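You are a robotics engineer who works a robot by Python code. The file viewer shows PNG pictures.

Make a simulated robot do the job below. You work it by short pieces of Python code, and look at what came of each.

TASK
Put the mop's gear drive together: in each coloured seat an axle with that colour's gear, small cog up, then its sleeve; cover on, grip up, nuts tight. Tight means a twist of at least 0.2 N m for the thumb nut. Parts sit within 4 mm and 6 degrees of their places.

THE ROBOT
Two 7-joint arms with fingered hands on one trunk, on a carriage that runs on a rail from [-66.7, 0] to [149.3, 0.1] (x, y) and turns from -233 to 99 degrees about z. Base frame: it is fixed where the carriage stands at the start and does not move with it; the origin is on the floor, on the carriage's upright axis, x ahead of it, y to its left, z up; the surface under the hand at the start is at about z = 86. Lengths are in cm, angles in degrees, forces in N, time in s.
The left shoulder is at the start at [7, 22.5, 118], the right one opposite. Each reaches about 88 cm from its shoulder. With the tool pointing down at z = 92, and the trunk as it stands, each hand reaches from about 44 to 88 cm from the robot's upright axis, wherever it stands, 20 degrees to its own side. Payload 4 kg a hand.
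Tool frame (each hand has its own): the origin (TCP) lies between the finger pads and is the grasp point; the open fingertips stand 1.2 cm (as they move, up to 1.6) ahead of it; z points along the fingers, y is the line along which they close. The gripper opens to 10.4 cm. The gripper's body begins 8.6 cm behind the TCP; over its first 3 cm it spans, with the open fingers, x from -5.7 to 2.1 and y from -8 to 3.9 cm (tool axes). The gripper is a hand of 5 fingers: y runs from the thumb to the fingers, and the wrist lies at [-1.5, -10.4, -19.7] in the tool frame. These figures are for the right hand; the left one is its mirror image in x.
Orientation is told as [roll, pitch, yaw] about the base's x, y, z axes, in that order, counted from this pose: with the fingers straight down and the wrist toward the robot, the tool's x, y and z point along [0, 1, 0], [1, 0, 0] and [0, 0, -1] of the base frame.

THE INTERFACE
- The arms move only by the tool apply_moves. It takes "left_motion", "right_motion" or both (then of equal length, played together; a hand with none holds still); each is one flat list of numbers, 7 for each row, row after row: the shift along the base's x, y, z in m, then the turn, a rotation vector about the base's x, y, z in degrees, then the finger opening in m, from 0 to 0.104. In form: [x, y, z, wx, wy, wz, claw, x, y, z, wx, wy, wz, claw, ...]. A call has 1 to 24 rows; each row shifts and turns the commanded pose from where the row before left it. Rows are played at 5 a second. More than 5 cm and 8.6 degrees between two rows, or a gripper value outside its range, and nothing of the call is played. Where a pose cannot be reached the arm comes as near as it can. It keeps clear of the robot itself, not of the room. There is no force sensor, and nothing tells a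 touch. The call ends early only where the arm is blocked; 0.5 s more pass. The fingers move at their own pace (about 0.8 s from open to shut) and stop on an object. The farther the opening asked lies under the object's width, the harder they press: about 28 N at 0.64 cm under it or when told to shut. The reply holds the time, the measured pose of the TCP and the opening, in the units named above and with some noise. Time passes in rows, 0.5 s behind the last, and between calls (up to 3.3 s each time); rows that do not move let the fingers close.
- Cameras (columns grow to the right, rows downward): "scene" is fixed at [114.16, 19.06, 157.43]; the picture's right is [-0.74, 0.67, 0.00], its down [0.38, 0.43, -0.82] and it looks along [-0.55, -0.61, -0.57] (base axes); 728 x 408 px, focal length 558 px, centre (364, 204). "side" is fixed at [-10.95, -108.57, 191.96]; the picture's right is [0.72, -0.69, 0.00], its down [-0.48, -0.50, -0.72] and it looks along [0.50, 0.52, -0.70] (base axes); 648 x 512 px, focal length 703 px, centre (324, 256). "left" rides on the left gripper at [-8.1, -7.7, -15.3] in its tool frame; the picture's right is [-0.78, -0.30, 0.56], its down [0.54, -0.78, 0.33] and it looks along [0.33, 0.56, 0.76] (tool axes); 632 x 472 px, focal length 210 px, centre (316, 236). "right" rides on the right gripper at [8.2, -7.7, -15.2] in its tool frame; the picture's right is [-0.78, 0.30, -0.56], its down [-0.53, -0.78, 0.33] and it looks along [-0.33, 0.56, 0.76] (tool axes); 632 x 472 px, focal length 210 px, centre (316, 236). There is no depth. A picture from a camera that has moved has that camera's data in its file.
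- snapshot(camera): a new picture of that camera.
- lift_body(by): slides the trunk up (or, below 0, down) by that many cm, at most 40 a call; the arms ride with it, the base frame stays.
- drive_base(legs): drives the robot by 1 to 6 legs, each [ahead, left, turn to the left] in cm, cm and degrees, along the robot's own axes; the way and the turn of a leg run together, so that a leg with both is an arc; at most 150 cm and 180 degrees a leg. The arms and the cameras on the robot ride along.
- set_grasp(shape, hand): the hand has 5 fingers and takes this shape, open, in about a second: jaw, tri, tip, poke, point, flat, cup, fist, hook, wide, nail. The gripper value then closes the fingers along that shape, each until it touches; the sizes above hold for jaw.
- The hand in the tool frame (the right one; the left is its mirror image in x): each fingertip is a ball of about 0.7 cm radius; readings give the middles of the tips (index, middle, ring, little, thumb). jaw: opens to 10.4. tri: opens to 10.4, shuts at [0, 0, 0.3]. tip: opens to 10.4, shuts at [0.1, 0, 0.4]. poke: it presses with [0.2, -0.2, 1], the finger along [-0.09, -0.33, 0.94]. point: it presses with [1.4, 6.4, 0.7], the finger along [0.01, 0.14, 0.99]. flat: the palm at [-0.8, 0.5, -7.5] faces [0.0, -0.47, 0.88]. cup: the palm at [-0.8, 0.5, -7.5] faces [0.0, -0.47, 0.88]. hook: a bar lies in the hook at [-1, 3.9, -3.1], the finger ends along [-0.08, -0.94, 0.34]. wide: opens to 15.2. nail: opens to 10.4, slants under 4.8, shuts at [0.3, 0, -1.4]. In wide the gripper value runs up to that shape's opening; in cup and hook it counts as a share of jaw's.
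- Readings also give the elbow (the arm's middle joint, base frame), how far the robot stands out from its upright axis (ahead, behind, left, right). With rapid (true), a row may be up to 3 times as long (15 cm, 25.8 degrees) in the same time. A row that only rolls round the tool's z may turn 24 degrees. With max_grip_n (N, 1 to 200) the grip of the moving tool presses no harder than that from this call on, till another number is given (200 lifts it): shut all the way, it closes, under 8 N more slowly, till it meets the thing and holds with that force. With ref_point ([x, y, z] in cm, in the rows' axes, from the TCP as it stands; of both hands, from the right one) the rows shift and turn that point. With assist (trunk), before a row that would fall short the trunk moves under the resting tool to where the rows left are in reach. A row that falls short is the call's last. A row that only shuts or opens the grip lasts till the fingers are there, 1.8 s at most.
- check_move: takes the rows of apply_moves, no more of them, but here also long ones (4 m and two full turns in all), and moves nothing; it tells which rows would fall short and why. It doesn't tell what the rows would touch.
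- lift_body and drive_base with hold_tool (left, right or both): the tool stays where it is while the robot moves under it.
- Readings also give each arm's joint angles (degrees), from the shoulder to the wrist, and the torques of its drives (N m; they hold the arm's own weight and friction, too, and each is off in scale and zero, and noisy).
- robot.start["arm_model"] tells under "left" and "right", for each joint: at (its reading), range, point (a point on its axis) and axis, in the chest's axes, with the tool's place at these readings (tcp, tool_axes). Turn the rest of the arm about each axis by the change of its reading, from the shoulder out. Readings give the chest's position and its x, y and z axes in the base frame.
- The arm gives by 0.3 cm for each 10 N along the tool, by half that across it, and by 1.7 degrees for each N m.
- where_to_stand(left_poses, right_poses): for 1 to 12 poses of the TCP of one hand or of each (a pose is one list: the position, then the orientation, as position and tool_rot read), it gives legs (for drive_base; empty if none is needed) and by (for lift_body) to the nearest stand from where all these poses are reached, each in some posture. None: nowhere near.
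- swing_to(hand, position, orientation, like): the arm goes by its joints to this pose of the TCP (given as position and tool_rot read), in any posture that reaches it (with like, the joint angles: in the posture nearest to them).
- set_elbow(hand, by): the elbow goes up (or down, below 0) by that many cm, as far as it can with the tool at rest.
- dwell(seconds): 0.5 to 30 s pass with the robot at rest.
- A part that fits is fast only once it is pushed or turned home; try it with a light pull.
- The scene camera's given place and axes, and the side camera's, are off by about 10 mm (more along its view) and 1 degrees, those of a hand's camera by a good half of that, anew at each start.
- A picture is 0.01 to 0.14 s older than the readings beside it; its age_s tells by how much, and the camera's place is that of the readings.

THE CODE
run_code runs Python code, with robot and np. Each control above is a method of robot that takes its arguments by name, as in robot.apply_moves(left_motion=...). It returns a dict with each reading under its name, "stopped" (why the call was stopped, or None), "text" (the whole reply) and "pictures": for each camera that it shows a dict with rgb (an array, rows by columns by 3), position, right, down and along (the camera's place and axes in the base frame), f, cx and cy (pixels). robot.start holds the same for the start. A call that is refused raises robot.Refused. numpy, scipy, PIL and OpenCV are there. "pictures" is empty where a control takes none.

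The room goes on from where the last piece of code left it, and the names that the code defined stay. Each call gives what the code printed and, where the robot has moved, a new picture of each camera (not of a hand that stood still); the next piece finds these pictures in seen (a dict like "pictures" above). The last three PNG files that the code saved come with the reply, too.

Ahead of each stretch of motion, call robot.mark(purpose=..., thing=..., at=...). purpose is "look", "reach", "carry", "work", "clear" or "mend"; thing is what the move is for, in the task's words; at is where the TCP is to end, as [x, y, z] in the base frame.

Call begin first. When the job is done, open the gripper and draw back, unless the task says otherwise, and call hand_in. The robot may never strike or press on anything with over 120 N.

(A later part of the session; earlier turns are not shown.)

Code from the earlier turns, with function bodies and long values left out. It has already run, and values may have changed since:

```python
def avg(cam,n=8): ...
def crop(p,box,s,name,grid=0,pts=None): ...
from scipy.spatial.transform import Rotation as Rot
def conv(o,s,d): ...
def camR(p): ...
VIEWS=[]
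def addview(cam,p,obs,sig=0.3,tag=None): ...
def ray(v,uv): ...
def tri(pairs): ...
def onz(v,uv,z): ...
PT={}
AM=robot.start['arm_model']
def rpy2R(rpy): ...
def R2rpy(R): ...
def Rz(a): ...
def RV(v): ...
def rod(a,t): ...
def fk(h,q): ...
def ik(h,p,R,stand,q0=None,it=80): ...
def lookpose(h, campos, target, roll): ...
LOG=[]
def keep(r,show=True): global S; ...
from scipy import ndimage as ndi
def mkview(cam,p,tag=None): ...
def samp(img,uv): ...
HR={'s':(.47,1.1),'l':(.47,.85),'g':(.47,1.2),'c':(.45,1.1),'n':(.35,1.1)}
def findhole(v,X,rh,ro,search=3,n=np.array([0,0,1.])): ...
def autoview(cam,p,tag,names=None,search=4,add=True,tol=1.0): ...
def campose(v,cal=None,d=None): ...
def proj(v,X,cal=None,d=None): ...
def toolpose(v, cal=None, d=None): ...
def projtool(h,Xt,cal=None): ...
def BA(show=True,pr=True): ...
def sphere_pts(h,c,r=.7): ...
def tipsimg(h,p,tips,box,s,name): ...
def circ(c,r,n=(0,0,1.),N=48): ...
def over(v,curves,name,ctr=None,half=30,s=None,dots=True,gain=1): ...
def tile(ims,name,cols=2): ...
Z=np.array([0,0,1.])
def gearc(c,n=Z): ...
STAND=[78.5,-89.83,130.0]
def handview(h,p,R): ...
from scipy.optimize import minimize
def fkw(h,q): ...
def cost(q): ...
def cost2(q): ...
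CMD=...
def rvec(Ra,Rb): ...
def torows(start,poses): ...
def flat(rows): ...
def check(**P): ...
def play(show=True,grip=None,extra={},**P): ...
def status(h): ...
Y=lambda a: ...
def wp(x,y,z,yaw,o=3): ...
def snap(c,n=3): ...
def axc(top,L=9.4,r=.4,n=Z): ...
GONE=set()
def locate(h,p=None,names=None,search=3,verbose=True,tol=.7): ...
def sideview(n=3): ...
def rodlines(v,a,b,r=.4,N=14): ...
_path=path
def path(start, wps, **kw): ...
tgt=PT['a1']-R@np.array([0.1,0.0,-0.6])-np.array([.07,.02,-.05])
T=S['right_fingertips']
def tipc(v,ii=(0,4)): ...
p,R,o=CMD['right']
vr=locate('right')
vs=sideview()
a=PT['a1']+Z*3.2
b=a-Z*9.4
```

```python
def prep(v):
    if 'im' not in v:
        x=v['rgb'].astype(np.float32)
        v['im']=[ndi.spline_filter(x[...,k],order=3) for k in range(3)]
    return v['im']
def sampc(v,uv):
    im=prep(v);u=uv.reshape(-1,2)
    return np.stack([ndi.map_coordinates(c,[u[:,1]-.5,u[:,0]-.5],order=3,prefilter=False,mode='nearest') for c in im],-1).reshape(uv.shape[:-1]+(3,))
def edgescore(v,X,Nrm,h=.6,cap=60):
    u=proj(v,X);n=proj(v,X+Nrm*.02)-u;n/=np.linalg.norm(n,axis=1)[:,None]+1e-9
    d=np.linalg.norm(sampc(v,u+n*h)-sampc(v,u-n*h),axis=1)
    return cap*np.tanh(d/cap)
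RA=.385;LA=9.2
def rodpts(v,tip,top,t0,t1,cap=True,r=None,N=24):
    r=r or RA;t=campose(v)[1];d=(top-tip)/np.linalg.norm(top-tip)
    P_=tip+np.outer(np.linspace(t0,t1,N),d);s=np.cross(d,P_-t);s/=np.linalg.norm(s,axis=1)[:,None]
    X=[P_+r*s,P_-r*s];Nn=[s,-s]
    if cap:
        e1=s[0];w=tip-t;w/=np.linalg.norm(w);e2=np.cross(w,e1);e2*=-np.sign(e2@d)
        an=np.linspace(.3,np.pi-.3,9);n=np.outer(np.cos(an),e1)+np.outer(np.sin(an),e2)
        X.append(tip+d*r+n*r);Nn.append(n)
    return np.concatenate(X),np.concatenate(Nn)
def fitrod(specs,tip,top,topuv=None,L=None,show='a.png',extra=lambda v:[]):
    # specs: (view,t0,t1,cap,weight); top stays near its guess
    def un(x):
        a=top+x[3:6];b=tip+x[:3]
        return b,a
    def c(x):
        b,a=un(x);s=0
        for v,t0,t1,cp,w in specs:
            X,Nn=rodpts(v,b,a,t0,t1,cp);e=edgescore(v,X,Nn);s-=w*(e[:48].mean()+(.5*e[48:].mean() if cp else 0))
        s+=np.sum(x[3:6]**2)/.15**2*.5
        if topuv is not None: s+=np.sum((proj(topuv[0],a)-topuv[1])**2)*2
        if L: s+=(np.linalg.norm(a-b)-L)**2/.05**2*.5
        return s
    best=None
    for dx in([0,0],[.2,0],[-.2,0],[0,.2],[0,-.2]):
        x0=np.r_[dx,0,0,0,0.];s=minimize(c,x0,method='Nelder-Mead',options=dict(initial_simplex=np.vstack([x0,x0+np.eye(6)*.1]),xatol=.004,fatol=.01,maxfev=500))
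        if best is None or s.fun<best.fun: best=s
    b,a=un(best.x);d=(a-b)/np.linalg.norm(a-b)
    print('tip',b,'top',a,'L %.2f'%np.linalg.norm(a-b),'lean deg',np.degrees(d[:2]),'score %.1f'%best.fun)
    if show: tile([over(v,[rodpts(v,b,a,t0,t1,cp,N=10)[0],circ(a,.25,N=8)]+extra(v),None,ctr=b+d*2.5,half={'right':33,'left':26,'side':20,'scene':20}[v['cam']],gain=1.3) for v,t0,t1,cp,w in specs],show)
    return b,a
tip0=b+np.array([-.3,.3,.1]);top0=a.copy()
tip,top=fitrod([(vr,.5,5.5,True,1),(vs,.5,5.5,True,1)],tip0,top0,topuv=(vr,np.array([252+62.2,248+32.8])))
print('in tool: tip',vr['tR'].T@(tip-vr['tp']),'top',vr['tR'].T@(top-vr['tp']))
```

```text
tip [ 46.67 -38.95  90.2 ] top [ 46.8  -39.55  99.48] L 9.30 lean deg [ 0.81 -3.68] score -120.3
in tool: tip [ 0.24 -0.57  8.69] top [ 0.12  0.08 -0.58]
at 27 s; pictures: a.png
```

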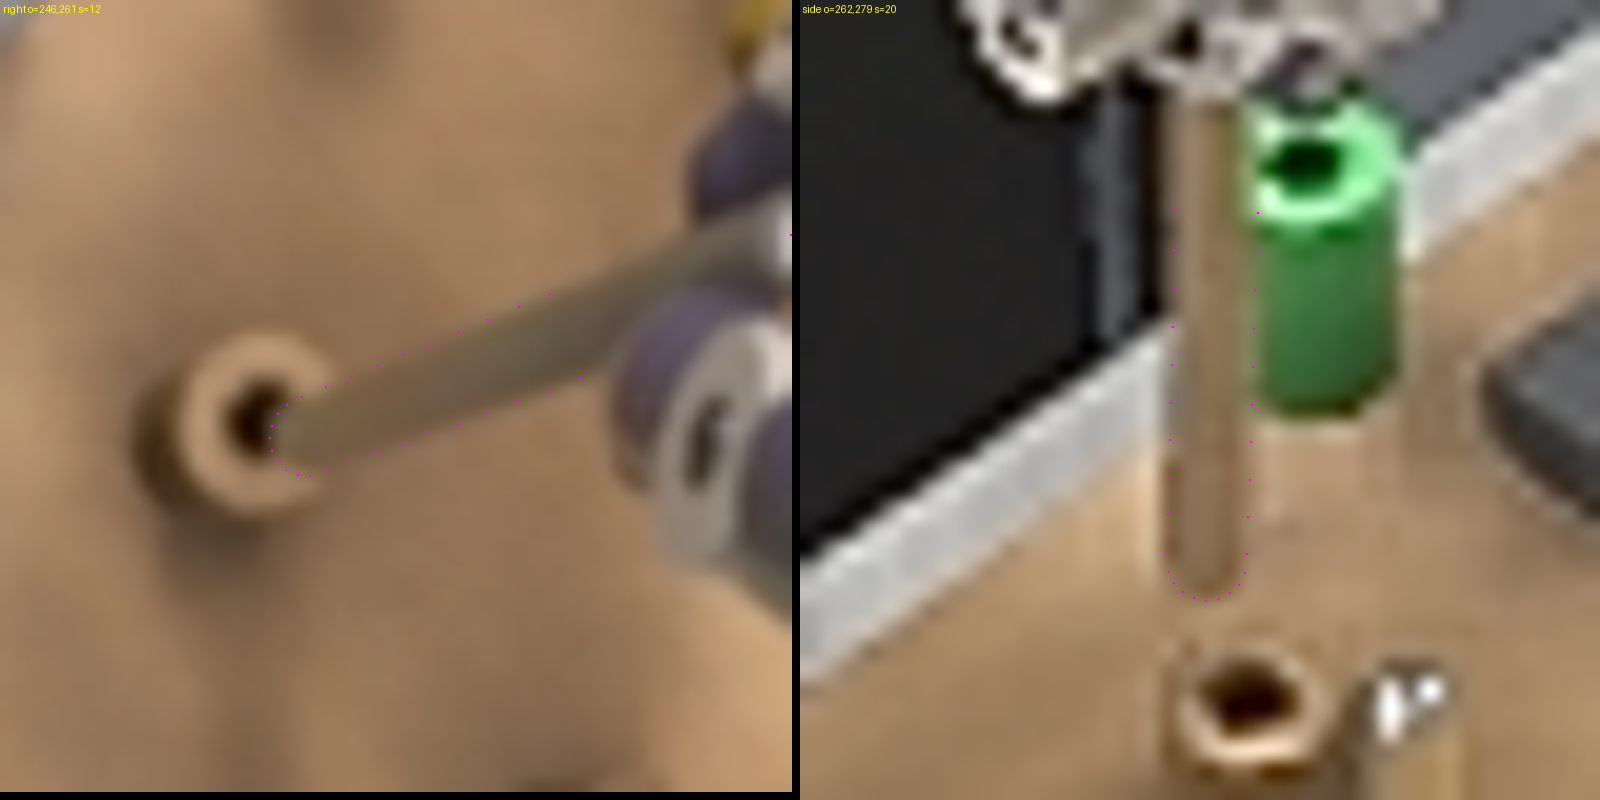

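```python
def align(a,b):
    a=a/np.linalg.norm(a);b=b/np.linalg.norm(b);c=np.cross(a,b);s=np.linalg.norm(c)
    return np.eye(3) if s<1e-9 else Rot.from_rotvec(c/s*np.arctan2(s,a@b)).as_matrix()
def intool(v,X): return (np.asarray(X)-v['tp'])@v['tR']
def inworld(v,X): return v['tp']+np.asarray(X)@v['tR'].T
OFF={}
def setoff(v):
    h=v['cam'];OFF[h]=(v['tp']-CMD[h][0],CMD[h][1].T@v['tR'])
def posefor(h,pt,ax,target,Rnom,up=Z):
    # commanded pose that brings tool point pt to target with tool direction ax pointing up
    Ra=Rnom if ax is None else align(Rnom@ax,up)@Rnom
    return np.array(target)-Ra@pt-OFF[h][0],Ra@OFF[h][1].T
setoff(vr);TIPt,TOPt=intool(vr,tip),intool(vr,top)
pg,Rg=posefor('right',TIPt,TOPt-TIPt,PT['sR']+Z*1.2,Y(-72))
p,R,o=CMD['right']
W=[([p[0],p[1],109],None,None),([pg[0],pg[1],109],Rg,None),(pg,None,None)]
pr=path(CMD['right'],W,vmax=3.2,acc=1.0,rnd=2.5);print(len(pr),pg,R2rpy(Rg),check(right=pr)[:60])
robot.mark(purpose='carry',thing='axle for the red seat',at=pg.tolist())
play(right=pr)
vr=locate('right');vs=sideview();vl=locate('left')
tip,top=fitrod([(vr,.5,5.5,True,1),(vs,.5,4,True,1),(vl,.5,4,True,.5)],inworld(vr,TIPt),inworld(vr,TOPt),L=9.3,extra=lambda v:[circ(PT['sR'],.45,N=12)])
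print('in tool',intool(vr,tip),intool(vr,top),'tip-seat',tip-PT['sR'])
```

```text
18 [ 73.34 -44.35  99.75] [ -0.63  -3.72 -71.98] every row is in reach
right fingertips at the last pose, as 
t 31.3 right pos [ 73.37 -44.51  99.67] err [ 0.03 -0.16 -0.08] rot [-0.4, -3.6, -71.9] rerr [ 0.18 -0.18  0.1 ] open 0.22 
  tips [[0.1, 0.72, 0.41], [-0.86, -0.33, -5.75], [-2.5, -0.42, -6.55], [-3.74, -0.59, -7.04], [-0.02, -0.99, 0.29]] 
  q [32.0, 28.2, -52.8, 130.0, 16.5, -92.7, 46.3] tau [12.19, 0.19, 3.58, 4.04, -0.3, 0.54, 0.12]
right kept ['cA', 'cB', 'cR', 'gG', 'gR', 'gW', 'gY', 'lY', 'n1', 'n2', 'sB', 'sG', 'sW', 'sY'] rms 0.21 d [-0.14  0.06 -0.11 -0.01  0.02 -0.02]
  tool [ 73.39 -44.37  99.62] [ -0.57  -3.6  -71.88] off [ 0.05 -0.02 -0.12] [ 0.13 -0.02  0.1 ]
left kept ['cA', 'cB', 'cR', 'cY', 'gG', 'gR', 'gW', 'n1', 'n2', 'sY'] rms 0.16 d [-0.   -0.07  0.04  0.11 -0.11  0.02]
  tool [106.4  -39.93 117.54] [-20.01  52.89 -94.44] off [-0.04  0.13 -0.03] [-0.37 -0.12 -0.26]
tip [ 73.53 -44.19  91.03] top [ 73.61 -44.3  100.31] L 9.29 lean deg [ 0.48 -0.66] score -144.6
in tool [ 0.27 -0.66  8.57] [ 0.22  0.05 -0.69] tip-seat [0.01 0.2  1.23]
at 31 s; pictures: scene, right, side, a.png
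```

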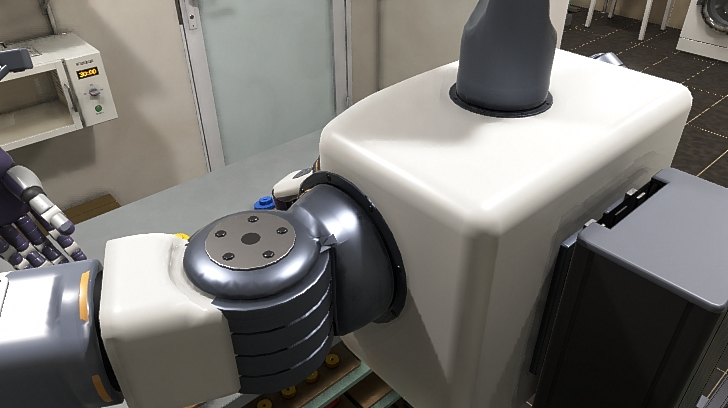

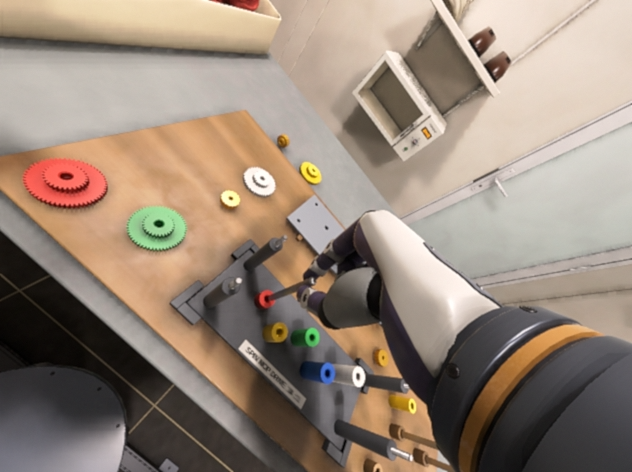

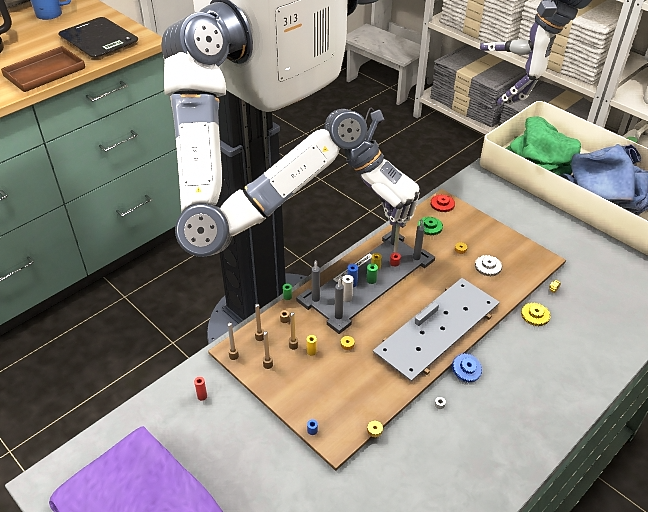

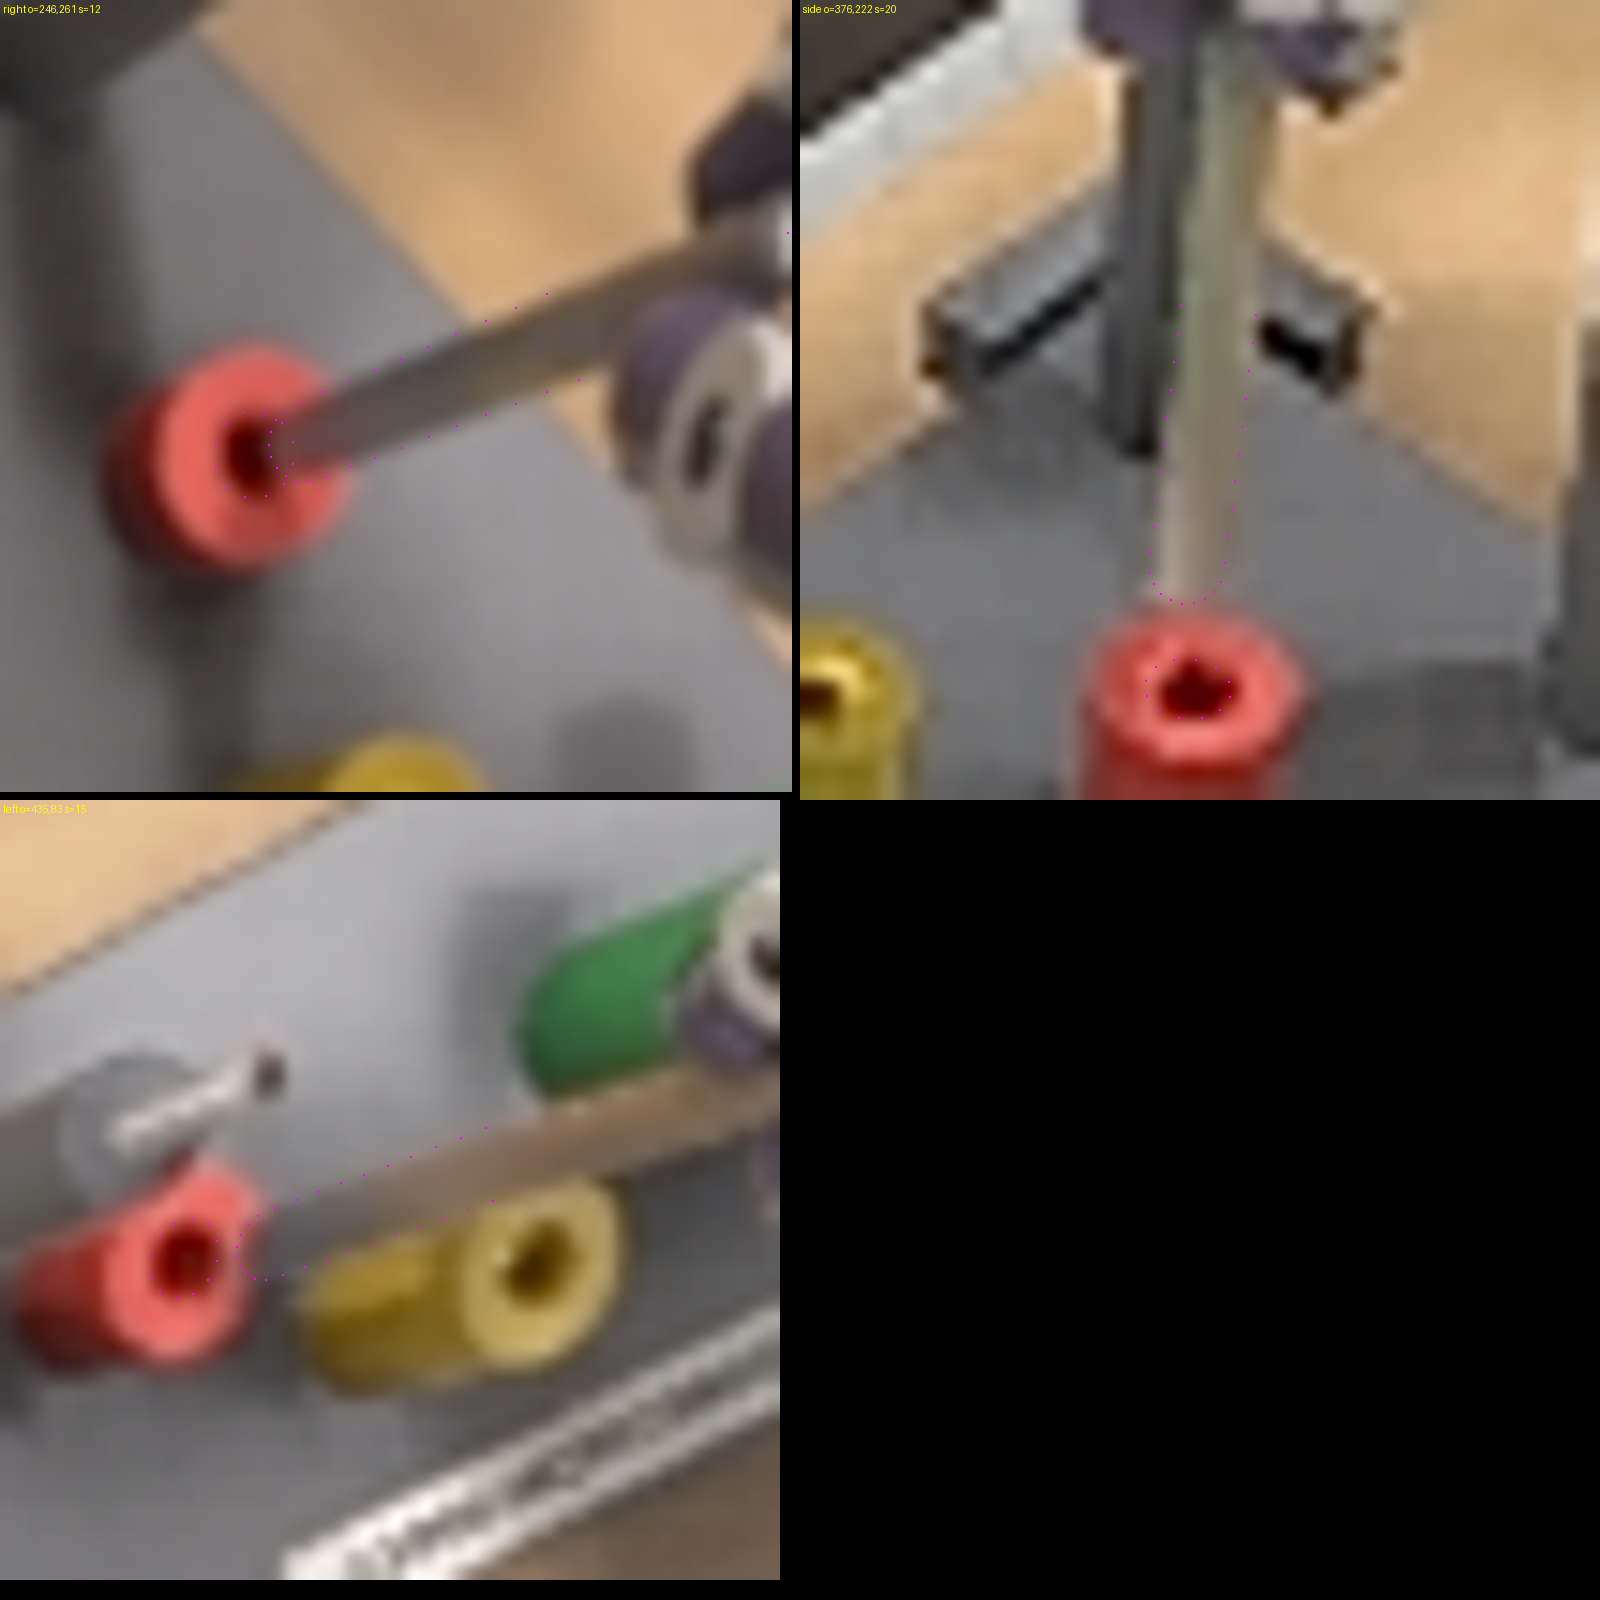

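```python
for v in(vr,vl):
    v['tag']=v['cam']+'3';v['tcp']=np.array(S[v['cam']+'_position']);VIEWS.append(v)
p,R,o=CMD['right']
d=np.array([0,-.16,0])
pr=path(CMD['right'],[(p+d+[0,0,-.7],None,None),(p+d+[0,0,-3.55],None,None)],vmax=.6,acc=.4,rnd=.3)
robot.mark(purpose='work',thing='axle into the red seat',at=pr[-1][0].tolist())
play(right=pr)
vr=locate('right');vs=sideview();vl=locate('left')
a=inworld(vr,TOPt);b=PT['sR']
tile([over(v,rodlines(v,a,b)+[circ(a,.25,N=8)],None,ctr=(a+b)/2,half=hh,gain=1.3) for v,hh in((vr,33),(vs,22),(vl,33))],'a.png');print(a)
```

```text
t 33.2 right pos [ 73.51 -44.73  96.38] err [ 0.17 -0.22  0.18] rot [-0.4, -3.8, -71.9] rerr [-0.01 -0.25  0.1 ] open 0.22 
  tips [[0.1, 0.72, 0.41], [-0.86, -0.33, -5.75], [-2.5, -0.42, -6.55], [-3.74, -0.59, -7.04], [-0.02, -0.99, 0.29]] 
  q [28.6, 29.2, -54.5, 127.0, 12.9, -86.9, 46.4] tau [9.36, 2.82, 2.25, 2.68, 0.08, 0.19, 0.08]
right kept ['cA', 'cB', 'cR', 'gG', 'gR', 'gW', 'gY', 'n1', 'sB', 'sG', 'sW', 'sY'] rms 0.24 d [-0.04 -0.05 -0.05 -0.03  0.09  0.01]
  tool [ 73.5  -44.53  96.3 ] [ -0.62  -3.78 -71.91] off [ 0.16 -0.02  0.11] [-0.06 -0.03  0.07]
left kept ['cA', 'cB', 'cR', 'cY', 'gG', 'gR', 'gW', 'n1', 'n2'] rms 0.11 d [-0.   -0.11  0.01  0.06 -0.1  -0.01]
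  tool [106.39 -39.92 117.58] [-19.99  52.91 -94.41] off [-0.05  0.15  0.01] [-0.35 -0.14 -0.24]
[ 73.63 -44.53  96.89]
at 33 s; pictures: scene, right, side, a.png
```

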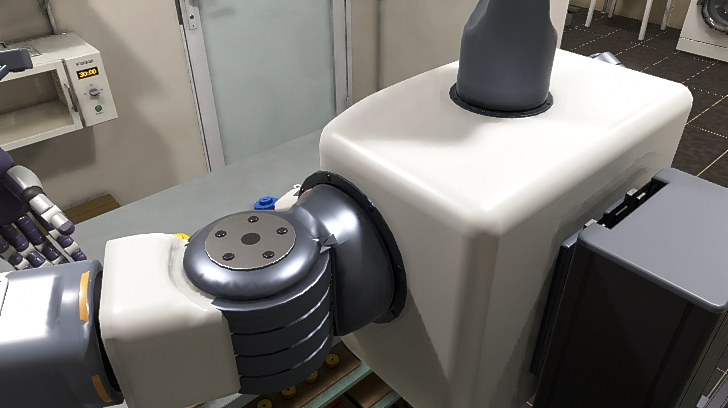

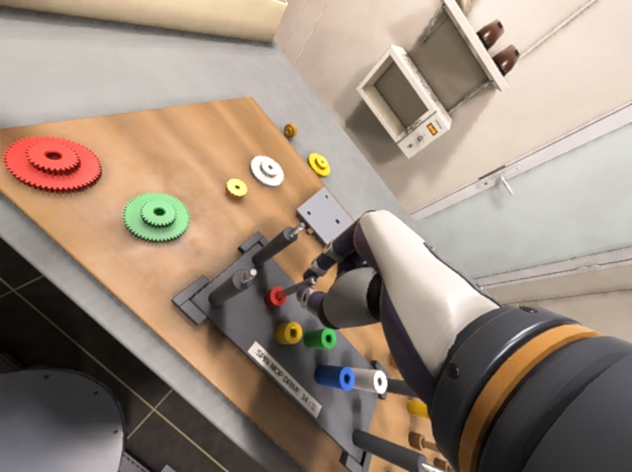

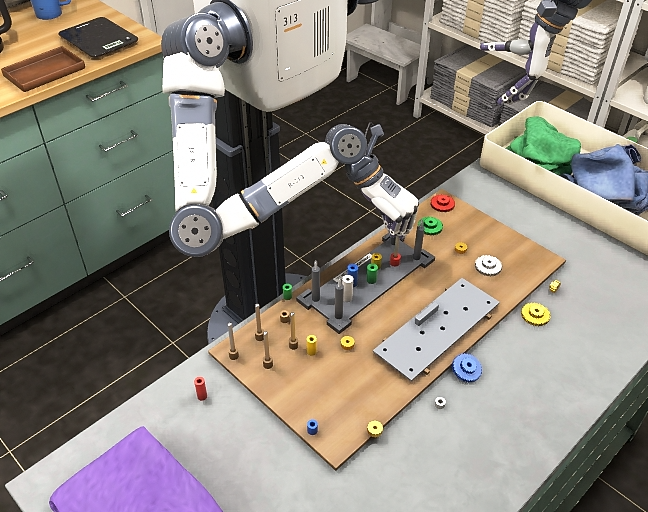

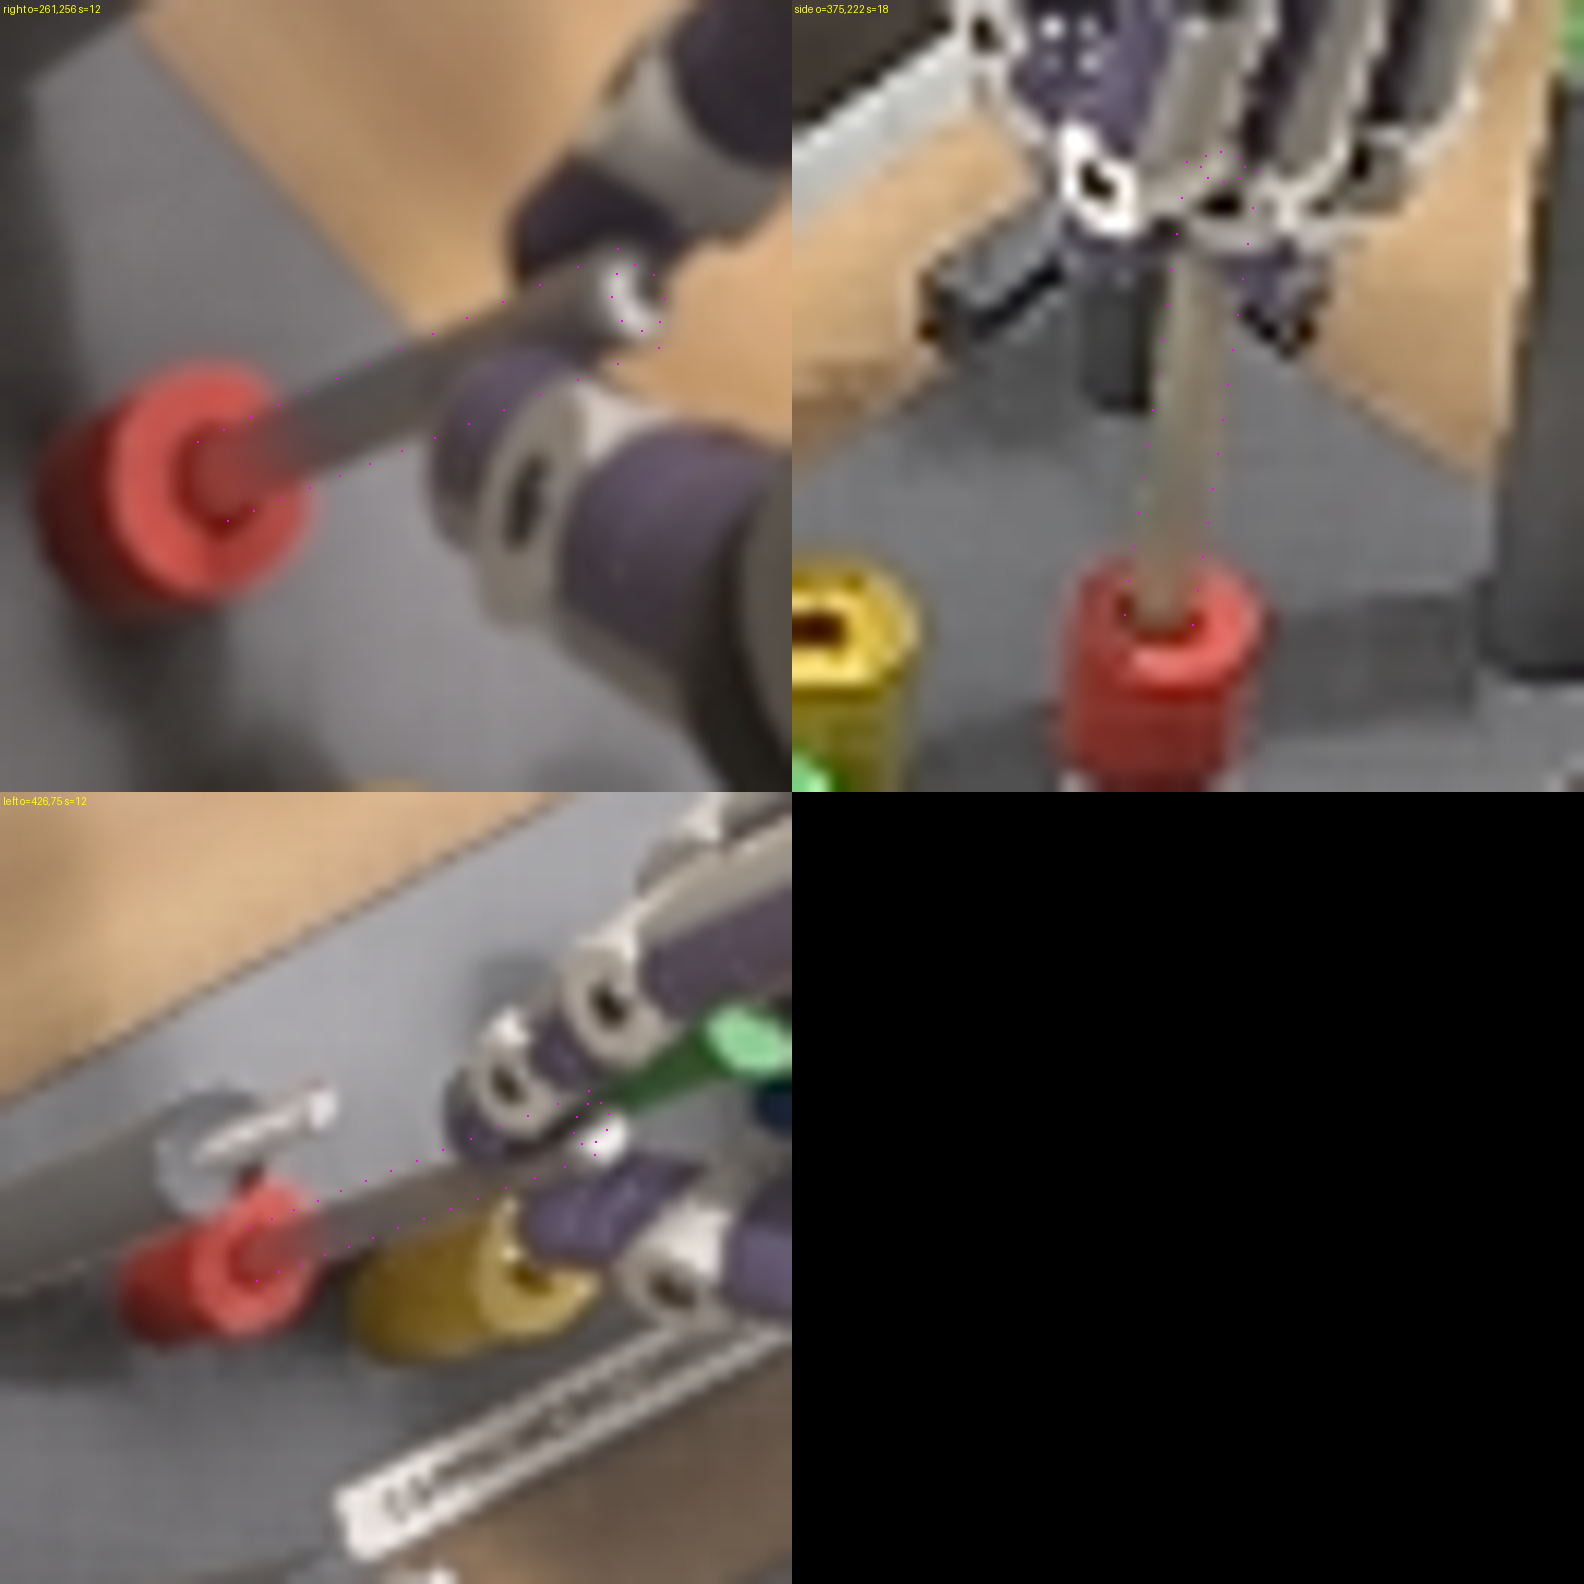

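```python
v=vr;v['tag']='right4';v['tcp']=np.array(S['right_position']);VIEWS.append(v)
for n in('n1',): pass
BA(pr=True)
def gearc(c,n=Z,h1=.9,h2=1.65): return [circ(c,.45,n,12),circ(c,1.5,n,24),circ(c-n*h1,1.5,n,24),circ(c-n*h1,2.8,n,36),circ(c-n*h2,2.8,n,36)]
tile([over(vr,gearc(PT['gR']),None,half=(55,40),s=7),over(vr,gearc(PT['gG']),None,half=(36,28),s=10),over(VIEWS[0],gearc(PT['gG']),None,half=(24,18),s=16),over(VIEWS[3],gearc(PT['gW']),None,half=(27,20),s=14)],'a.png')
```

```text
{'scene': array([ 0.04,  0.3 ,  0.18,  0.46, -0.41,  0.07]), 'side': array([-0.12,  0.21, -0.5 ,  0.18,  0.56,  0.16]), 'right': array([ 0.6 , -0.89, -1.09,  0.07,  0.01, -0.32]), 'left': array([-0.33, -0.01, -0.05,  0.37, -0.5 ,  0.01])}
sd right [0.05 0.05 0.07 0.07 0.07 0.07] left [0.06 0.06 0.08 0.08 0.07 0.08] sR [0.05 0.05 0.08]
scene None [ 0.  0.  0.  0. -0.  0.] rms 0.13 {}
side None [-0.  0. -0.  0.  0.  0.] rms 0.1 {}
right None [ 0.03 -0.02 -0.1  -0.02  0.06 -0.03] rms 0.11 {}
left None [ 0.04  0.04 -0.01 -0.03 -0.03  0.04] rms 0.1 {}
right right1 [-0.05  0.01 -0.04  0.02 -0.02  0.02] rms 0.09 {}
left left1 [ 0.06 -0.04  0.05  0.01  0.03 -0.09] rms 0.08 {}
right right2 [ 0.15 -0.08 -0.01  0.05 -0.08 -0.02] rms 0.09 {}
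left left2 [-0.04 -0.07 -0.06  0.05  0.06  0.01] rms 0.09 {}
right right3 [-0.06  0.03 -0.06 -0.   -0.01 -0.01] rms 0.1 {}
left left3 [-0.01 -0.08  0.04  0.07 -0.08  0.02] rms 0.09 {}
right right4 [ 0.04 -0.09  0.   -0.03  0.06  0.02] rms 0.11 {}
{'a1': [46.77, -39.43, 96.36], 'a2': [40.4, -39.42, 96.33], 'a3': [33.97, -39.4, 96.38], 'a4': [43.59, -45.42, 96.32], 'a5': [37.15, -45.38, 96.38], 'bFL': [101.28, -68.76, 86.98], 'bFR': [31.33, -68.76, 86.99], 'bNL': [101.14, -34.99, 86.98], 'bNR': [31.34, -35.06, 86.98], 'cA': [78.1, -65.08, 88.44], 'cB': [78.09, -58.68, 88.44], 'cBl': [62.7, -60.83, 88.43], 'cC': [54.49, -65.08, 88.44], 'cD': [54.48, -58.69, 88.44], 'cG': [66.28, -62.92, 88.44], 'cR': [73.49, -62.92, 88.43], 'cW': [59.09, -62.93, 88.44], 'cY': [69.89, -60.83, 88.43], 'gB': [63.18, -71.66, 88.18], 'gG': [88.42, -41.89, 88.76], 'gR': [96.61, -38.89, 88.76], 'gW': [87.41, -58.5, 88.75], 'gY': [83.98, -72.71, 87.55], 'k1': [79.8, -66.52, 88.42], 'k2': [79.78, -57.18, 88.32], 'k3': [52.84, -57.16, 88.28], 'k4': [52.77, -66.59, 88.36], 'lB': [33.46, -61.07, 89.1], 'lG': [51.28, -35.26, 90.03], 'lR': [24.69, -41.68, 90.66], 'lW': [53.84, -72.6, 86.98], 'lY': [45.1, -48.8, 90.92], 'n1': [87.1, -51.39, 88.51], 'n2': [50.9, -52.48, 88.49], 'n3': [40.89, -68.69, 88.48], 'pFL': [78.07, -46.5, 98.48], 'pFR': [54.5, -46.59, 98.5], 'pNL': [78.06, -40.21, 98.58], 'pNR': [54.56, -40.09, 98.59], 'sB': [62.69, -42.33, 92.57], 'sG': [66.3, -44.4, 91.68], 'sR': [73.5, -44.42, 89.87], 'sW': [59.09, -44.42, 93.44], 'sY': [69.88, -42.33, 90.75]}
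at 33 s; pictures: a.png
```

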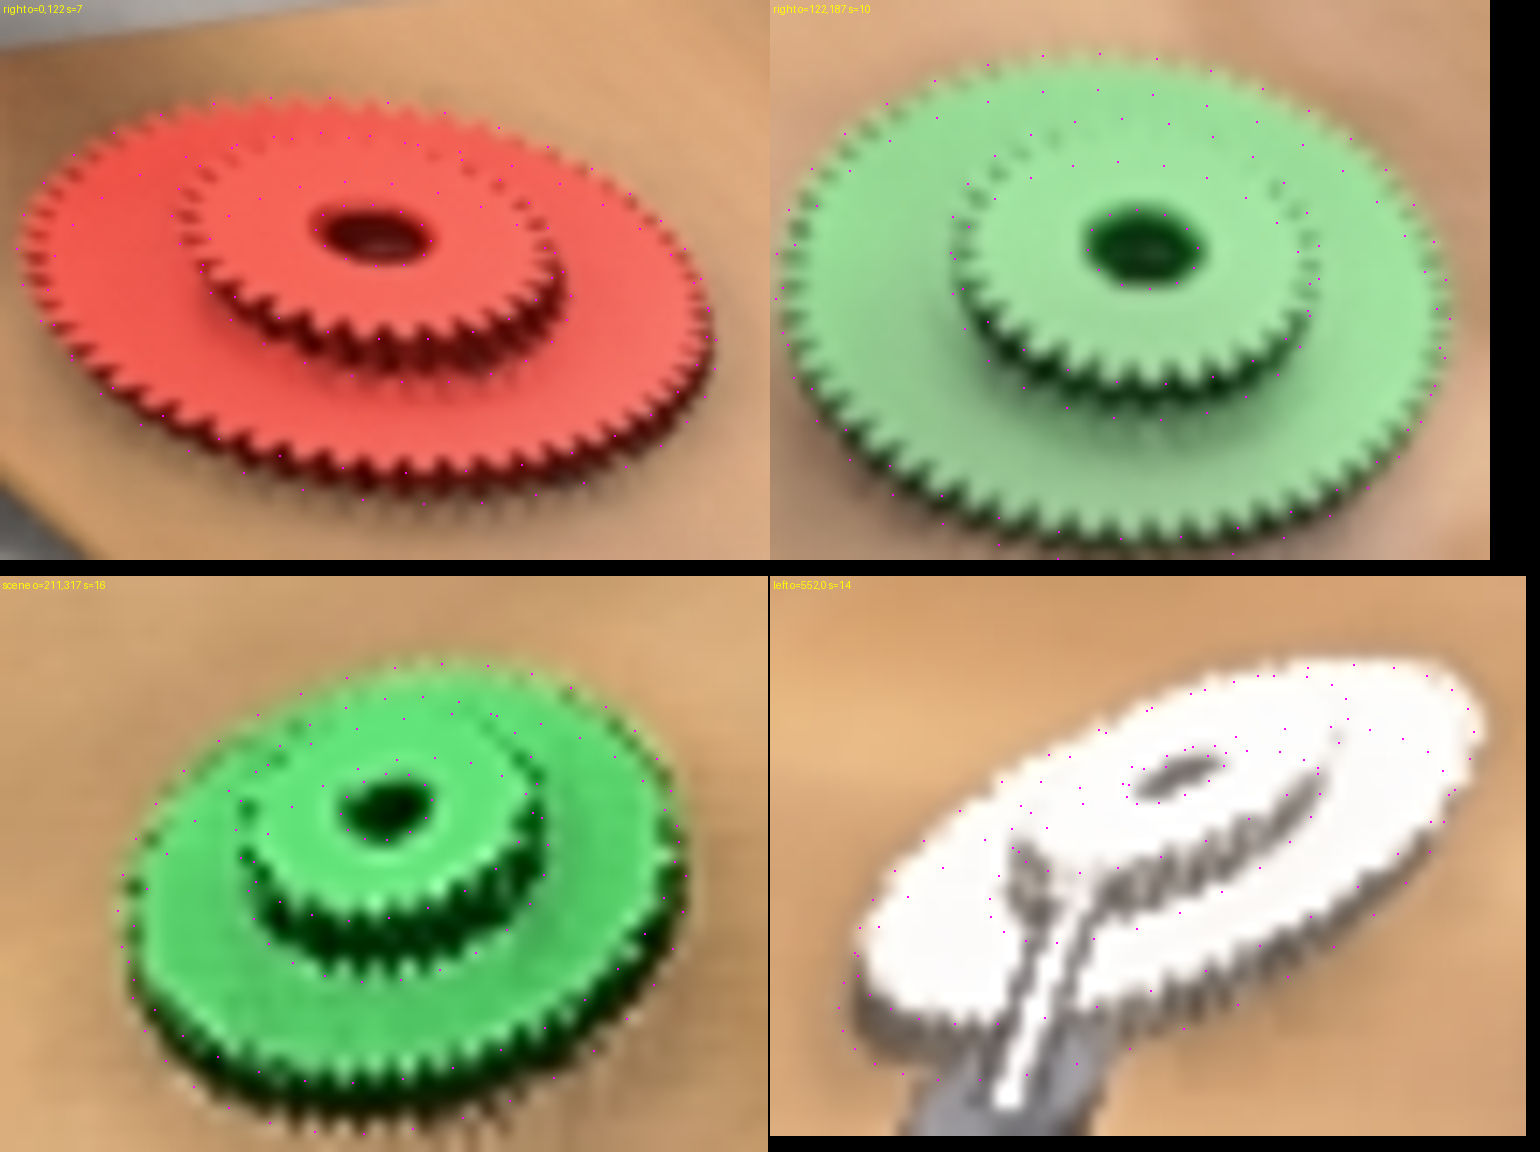

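```python
def track(h,q,poses,kn=0.0):
    rg=np.array(AM[h]['range']);mid=rg.mean(1);half=(rg[:,1]-rg[:,0])/2;Rb=Rz(STAND[1]);q=np.array(q,float);Q=[]
    for p,R,o in poses:
        pc=Rb.T@(p-[STAND[0],0,STAND[2]]);Rc=Rb.T@R
        for k in range(6):
            x,Rx,P_,A_=fk(h,q);e=np.r_[(pc-x)/30,Rot.from_matrix(Rc@Rx.T).as_rotvec()]
            J=np.vstack([np.cross(A_,x-P_).T/30,A_.T]);Jp=J.T@np.linalg.inv(J@J.T+1e-4*np.eye(6));u=(q-mid)/half
            dq=Jp@e+(np.eye(7)-Jp@J)@(-kn*u**3)*(k<3)
            q=np.clip(q+np.degrees(dq),rg[:,0],rg[:,1])
        Q.append(q.copy())
    return np.array(Q)
def armclear(h,q):
    x,R,P_=fkw(h,q);best=(99,None)
    obs=[PT[n] for n in('pFL','pFR','pNL','pNR')]+[PT['a%d'%i] for i in(2,3,4,5)]
    for a,b,r in((P_[1],P_[3],6),(P_[3],P_[3]+.01,7),(P_[3],P_[5],5),(P_[5],P_[6],5)):
        for t in np.linspace(0,1,12):
            c=a+(b-a)*t
            for o in obs:
                d=np.linalg.norm(c-np.array([o[0],o[1],min(o[2],c[2])]))-r-.8
                if d<best[0]: best=(d,c)
            if c[1]-r<-32 and c[2]-r-88<best[0]: best=(c[2]-r-88,c)
    return best
print(S['right_elbow'],fkw('right',S['right_joint angles'])[0],armclear('right',S['right_joint angles']))
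L=[l for l in LOG if 'cmd' in l];a=L[-3];b=L[-2]
pp=path(a['cmd']['right'],[([46.6,-39.5,109],None,None),([73.3,-44.3,109],b['cmd']['right'][1],None),(b['cmd']['right'][0],None,None)])
for kn in(0,.05,.15): print(kn,track('right',a['right_joint angles'],pp,kn)[-1],b['right_joint angles'])
p,R,o=CMD['right']
for yw in(-45,-30,-15):
  W=[(p+[0,0,6],None,2.6),([96.6,-38.9,102.4],Y(yw),None),([96.6,-38.9,89],None,None)]
  for kn in(0,.1):
    Q=track('right',S['right_joint angles'],path(CMD['right'],W),kn);print(yw,kn,Q[-1],fkw('right',Q[-1])[2][3],min(armclear('right',q)[0] for q in Q))
```

```text
[40.76, -22.96, 103.63] [ 73.53 -44.69  96.42] (np.float64(9.661884721055053), array([ 69.67, -37.41, 111.26]))
0 [ 33.99  29.78 -55.29 130.32  17.13 -92.2   48.78] [32.0, 28.2, -52.8, 130.0, 16.5, -92.7, 46.3]
0.05 [ 40.25  33.03 -61.9  130.32  19.86 -90.11  55.04] [32.0, 28.2, -52.8, 130.0, 16.5, -92.7, 46.3]
0.15 [ 48.48  36.03 -70.54 130.32  22.78 -87.27  62.32] [32.0, 28.2, -52.8, 130.0, 16.5, -92.7, 46.3]
-45 0 [ 34.76   1.28 -74.77  98.33  13.05 -74.45  36.9 ] [ 57.25 -26.89 102.33] 3.9567385914025452
-45 0.1 [ 42.26   2.81 -82.12  98.33  17.28 -72.33  45.06] [ 56.4  -30.17 104.97] 3.862998307918816
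-30 0 [ 36.56   3.23 -73.2   97.2   24.59 -68.19  20.03] [ 56.08 -27.81 102.99] 3.825846963055681
-30 0.1 [ 44.27   4.98 -81.19  97.2   28.22 -64.47  28.19] [ 55.11 -31.05 105.83] 3.7500727649338392
-15 0 [ 39.01   3.99 -72.14  94.19  37.98 -64.42   1.53] [ 55.63 -28.98 103.92] 3.828328799262686
-15 0.1 [ 47.29   5.94 -81.25  94.19  42.11 -58.64   9.34] [ 54.55 -32.28 107.14] 3.782147120859208
at 33 s; pictures: none, as the robot has not moved
```

```python
GONE|={'sR'}
p,R,o=CMD['right']
robot.mark(purpose='clear',thing='axle in the red seat',at=(p+[0,0,5]).tolist())
play(right=[(p,R,2.6)],show=False)
robot.mark(purpose='reach',thing='red gear',at=[96.6,-38.9,89])
play(right=path(CMD['right'],[(p+[0,0,6.3],None,None),([96.5,-38.9,102],Y(-32),None),([96.5,-38.9,92.5],None,None)]),show=False)
keep(robot.set_grasp(shape='tri',hand='right'),False);CMD['right'][2]=10.4;status('right')
vr=locate('right');vs=sideview();vl=locate('left')
a=PT['sR']+Z*7.1;b=PT['sR']
tile([over(v,rodlines(v,a,b)+[circ(a,.25,N=8)],None,ctr=(a+b)/2,half=hh,gain=1.3) for v,hh in((vs,22),(vl,33))],'a.png')
```

```text
t 38.6 right pos [ 96.61 -39.03  92.37] err [ 0.11 -0.13 -0.13] rot [0.3, 0.0, -32.0] rerr [ 0.25 -0.16 -0.  ] open 10.08 
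  tips [[0.79, 5.7, 0.32], [-0.92, 5.46, 0.37], [-2.54, -0.65, -5.58], [-3.73, -0.78, -6.18], [0.0, -5.89, 0.21]] 
  q [38.6, 2.2, -71.4, 100.8, 25.3, -73.9, 22.8] tau [13.82, -7.07, 4.06, 5.1, 0.03, 0.6, 0.1]
right too few points ['gG', 'n1']
  tool [ 96.44 -38.97  92.39] [  0.09   0.07 -31.95] off [-0.06 -0.07 -0.11] [0.11 0.01 0.05]
left kept ['cA', 'cB', 'cR', 'cY', 'gG', 'gW', 'lG', 'n1', 'n2', 'sB', 'sG', 'sW', 'sY'] rms 0.11 d [-0.06 -0.14 -0.06 -0.07 -0.   -0.01]
  tool [106.42 -40.   117.63] [-20.05  53.1  -94.43] off [-0.02  0.07  0.06] [-0.16 -0.12 -0.22]
at 39 s; pictures: scene, right, side, a.png
```

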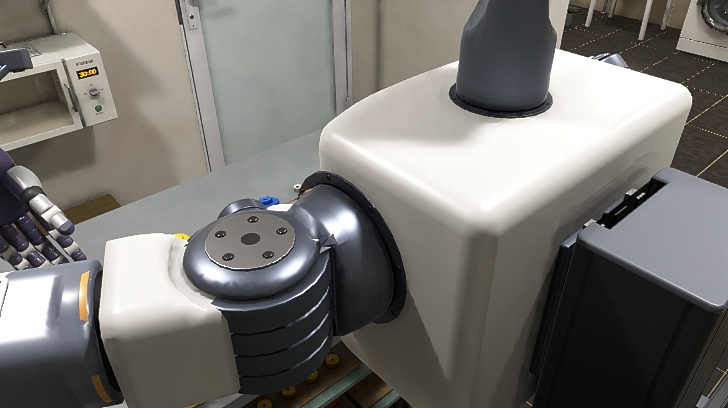

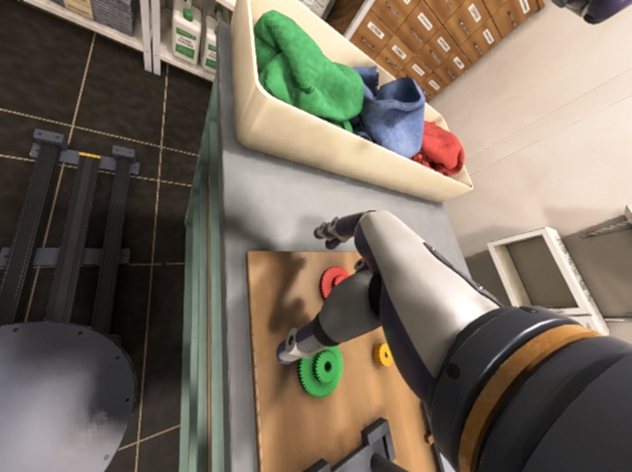

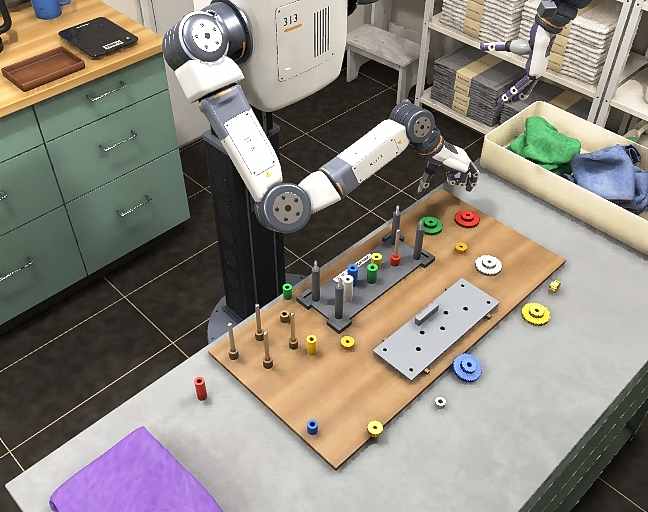

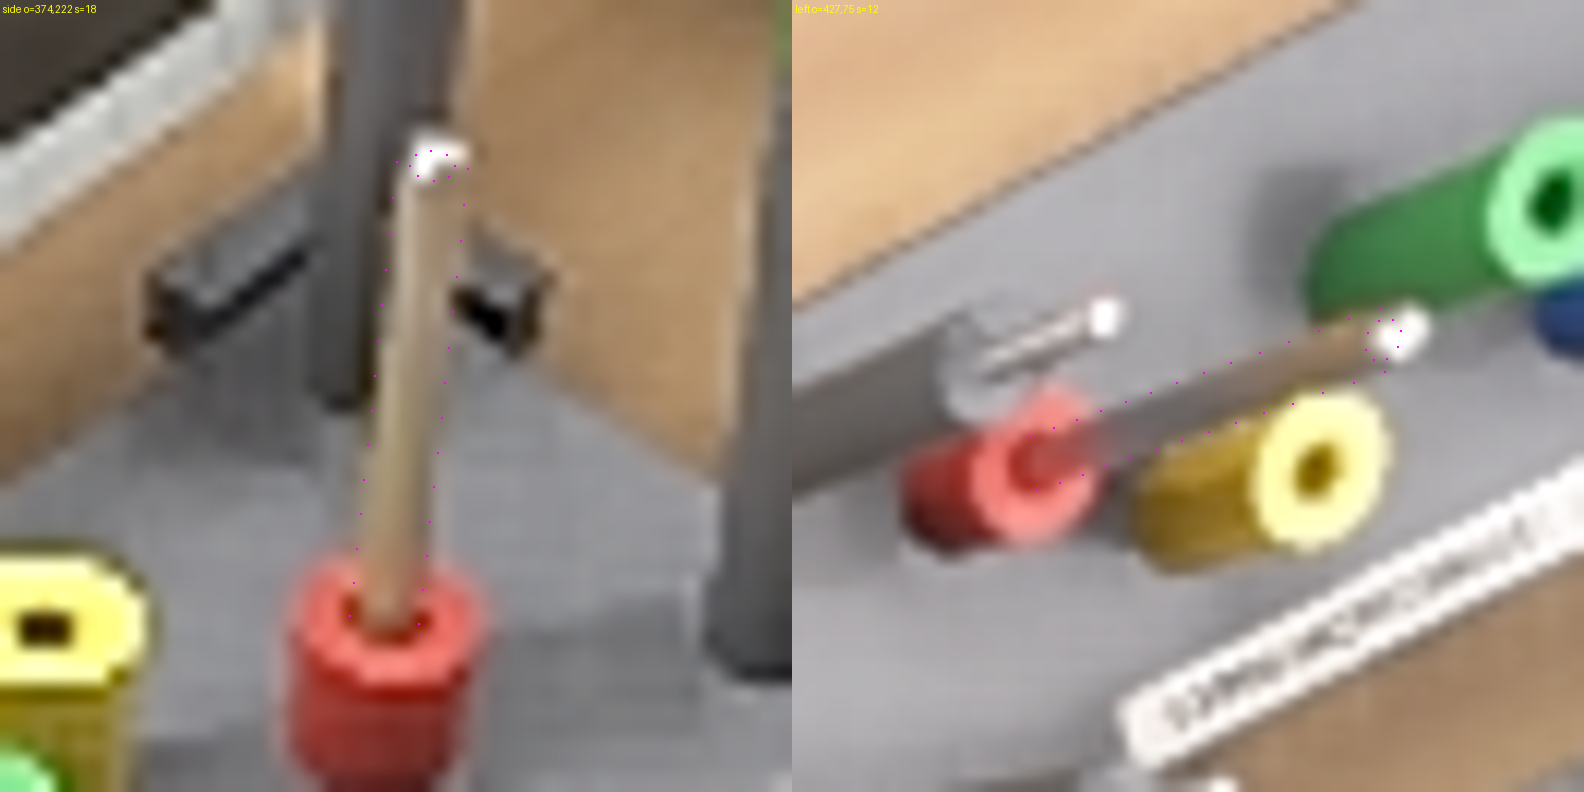

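```python
for l in LOG[-3:]: print(l['time_s'],l['right_position'],l['stopped'],l['text'][:0],l['right_opening'])
g=onz(vs,(467.5,216),88.76);print(g)
def remeasure(g,views,kind='g',n=Z,search=4):
    pr=[]
    for v in views:
        o=findhole(v,g,*HR[kind],search=search,n=n)
        if o is not None: pr.append((v,o[0]))
    if len(pr)>1:
        X=tri(pr);print('tri',X,[(v['cam'],(proj(v,X)-uv).round(2)) for v,uv in pr])
    else: X=onz(pr[0][0],pr[0][1],g[2])
    return X
g2=remeasure(g,[vs,vl])
D=np.abs(vs['rgb'].astype(int)-VIEWS[1]['rgb']).max(2)
tile([crop(vs,(180,170,580,480),2,None),crop(np.repeat(np.clip(D*3,0,255).astype(np.uint8)[...,None],3,2),(180,170,580,480),2,None),over(vl,gearc(g2),None,half=(50,39),s=8),over(vs,gearc(g2),None,half=(25,19),s=16)],'a.png')
```

```text
34.7 [73.36, -44.67, 96.23] None  2.6
37.7 [96.62, -39.02, 92.34] None  2.6
38.6 [96.61, -39.03, 92.37] None  10.08
[ 95.87 -46.38  88.76]
tri [ 96.22 -46.19  88.75] [('side', array([-0.13, -0.05])), ('left', array([-0.11, -0.1 ]))]
at 39 s; pictures: a.png
```

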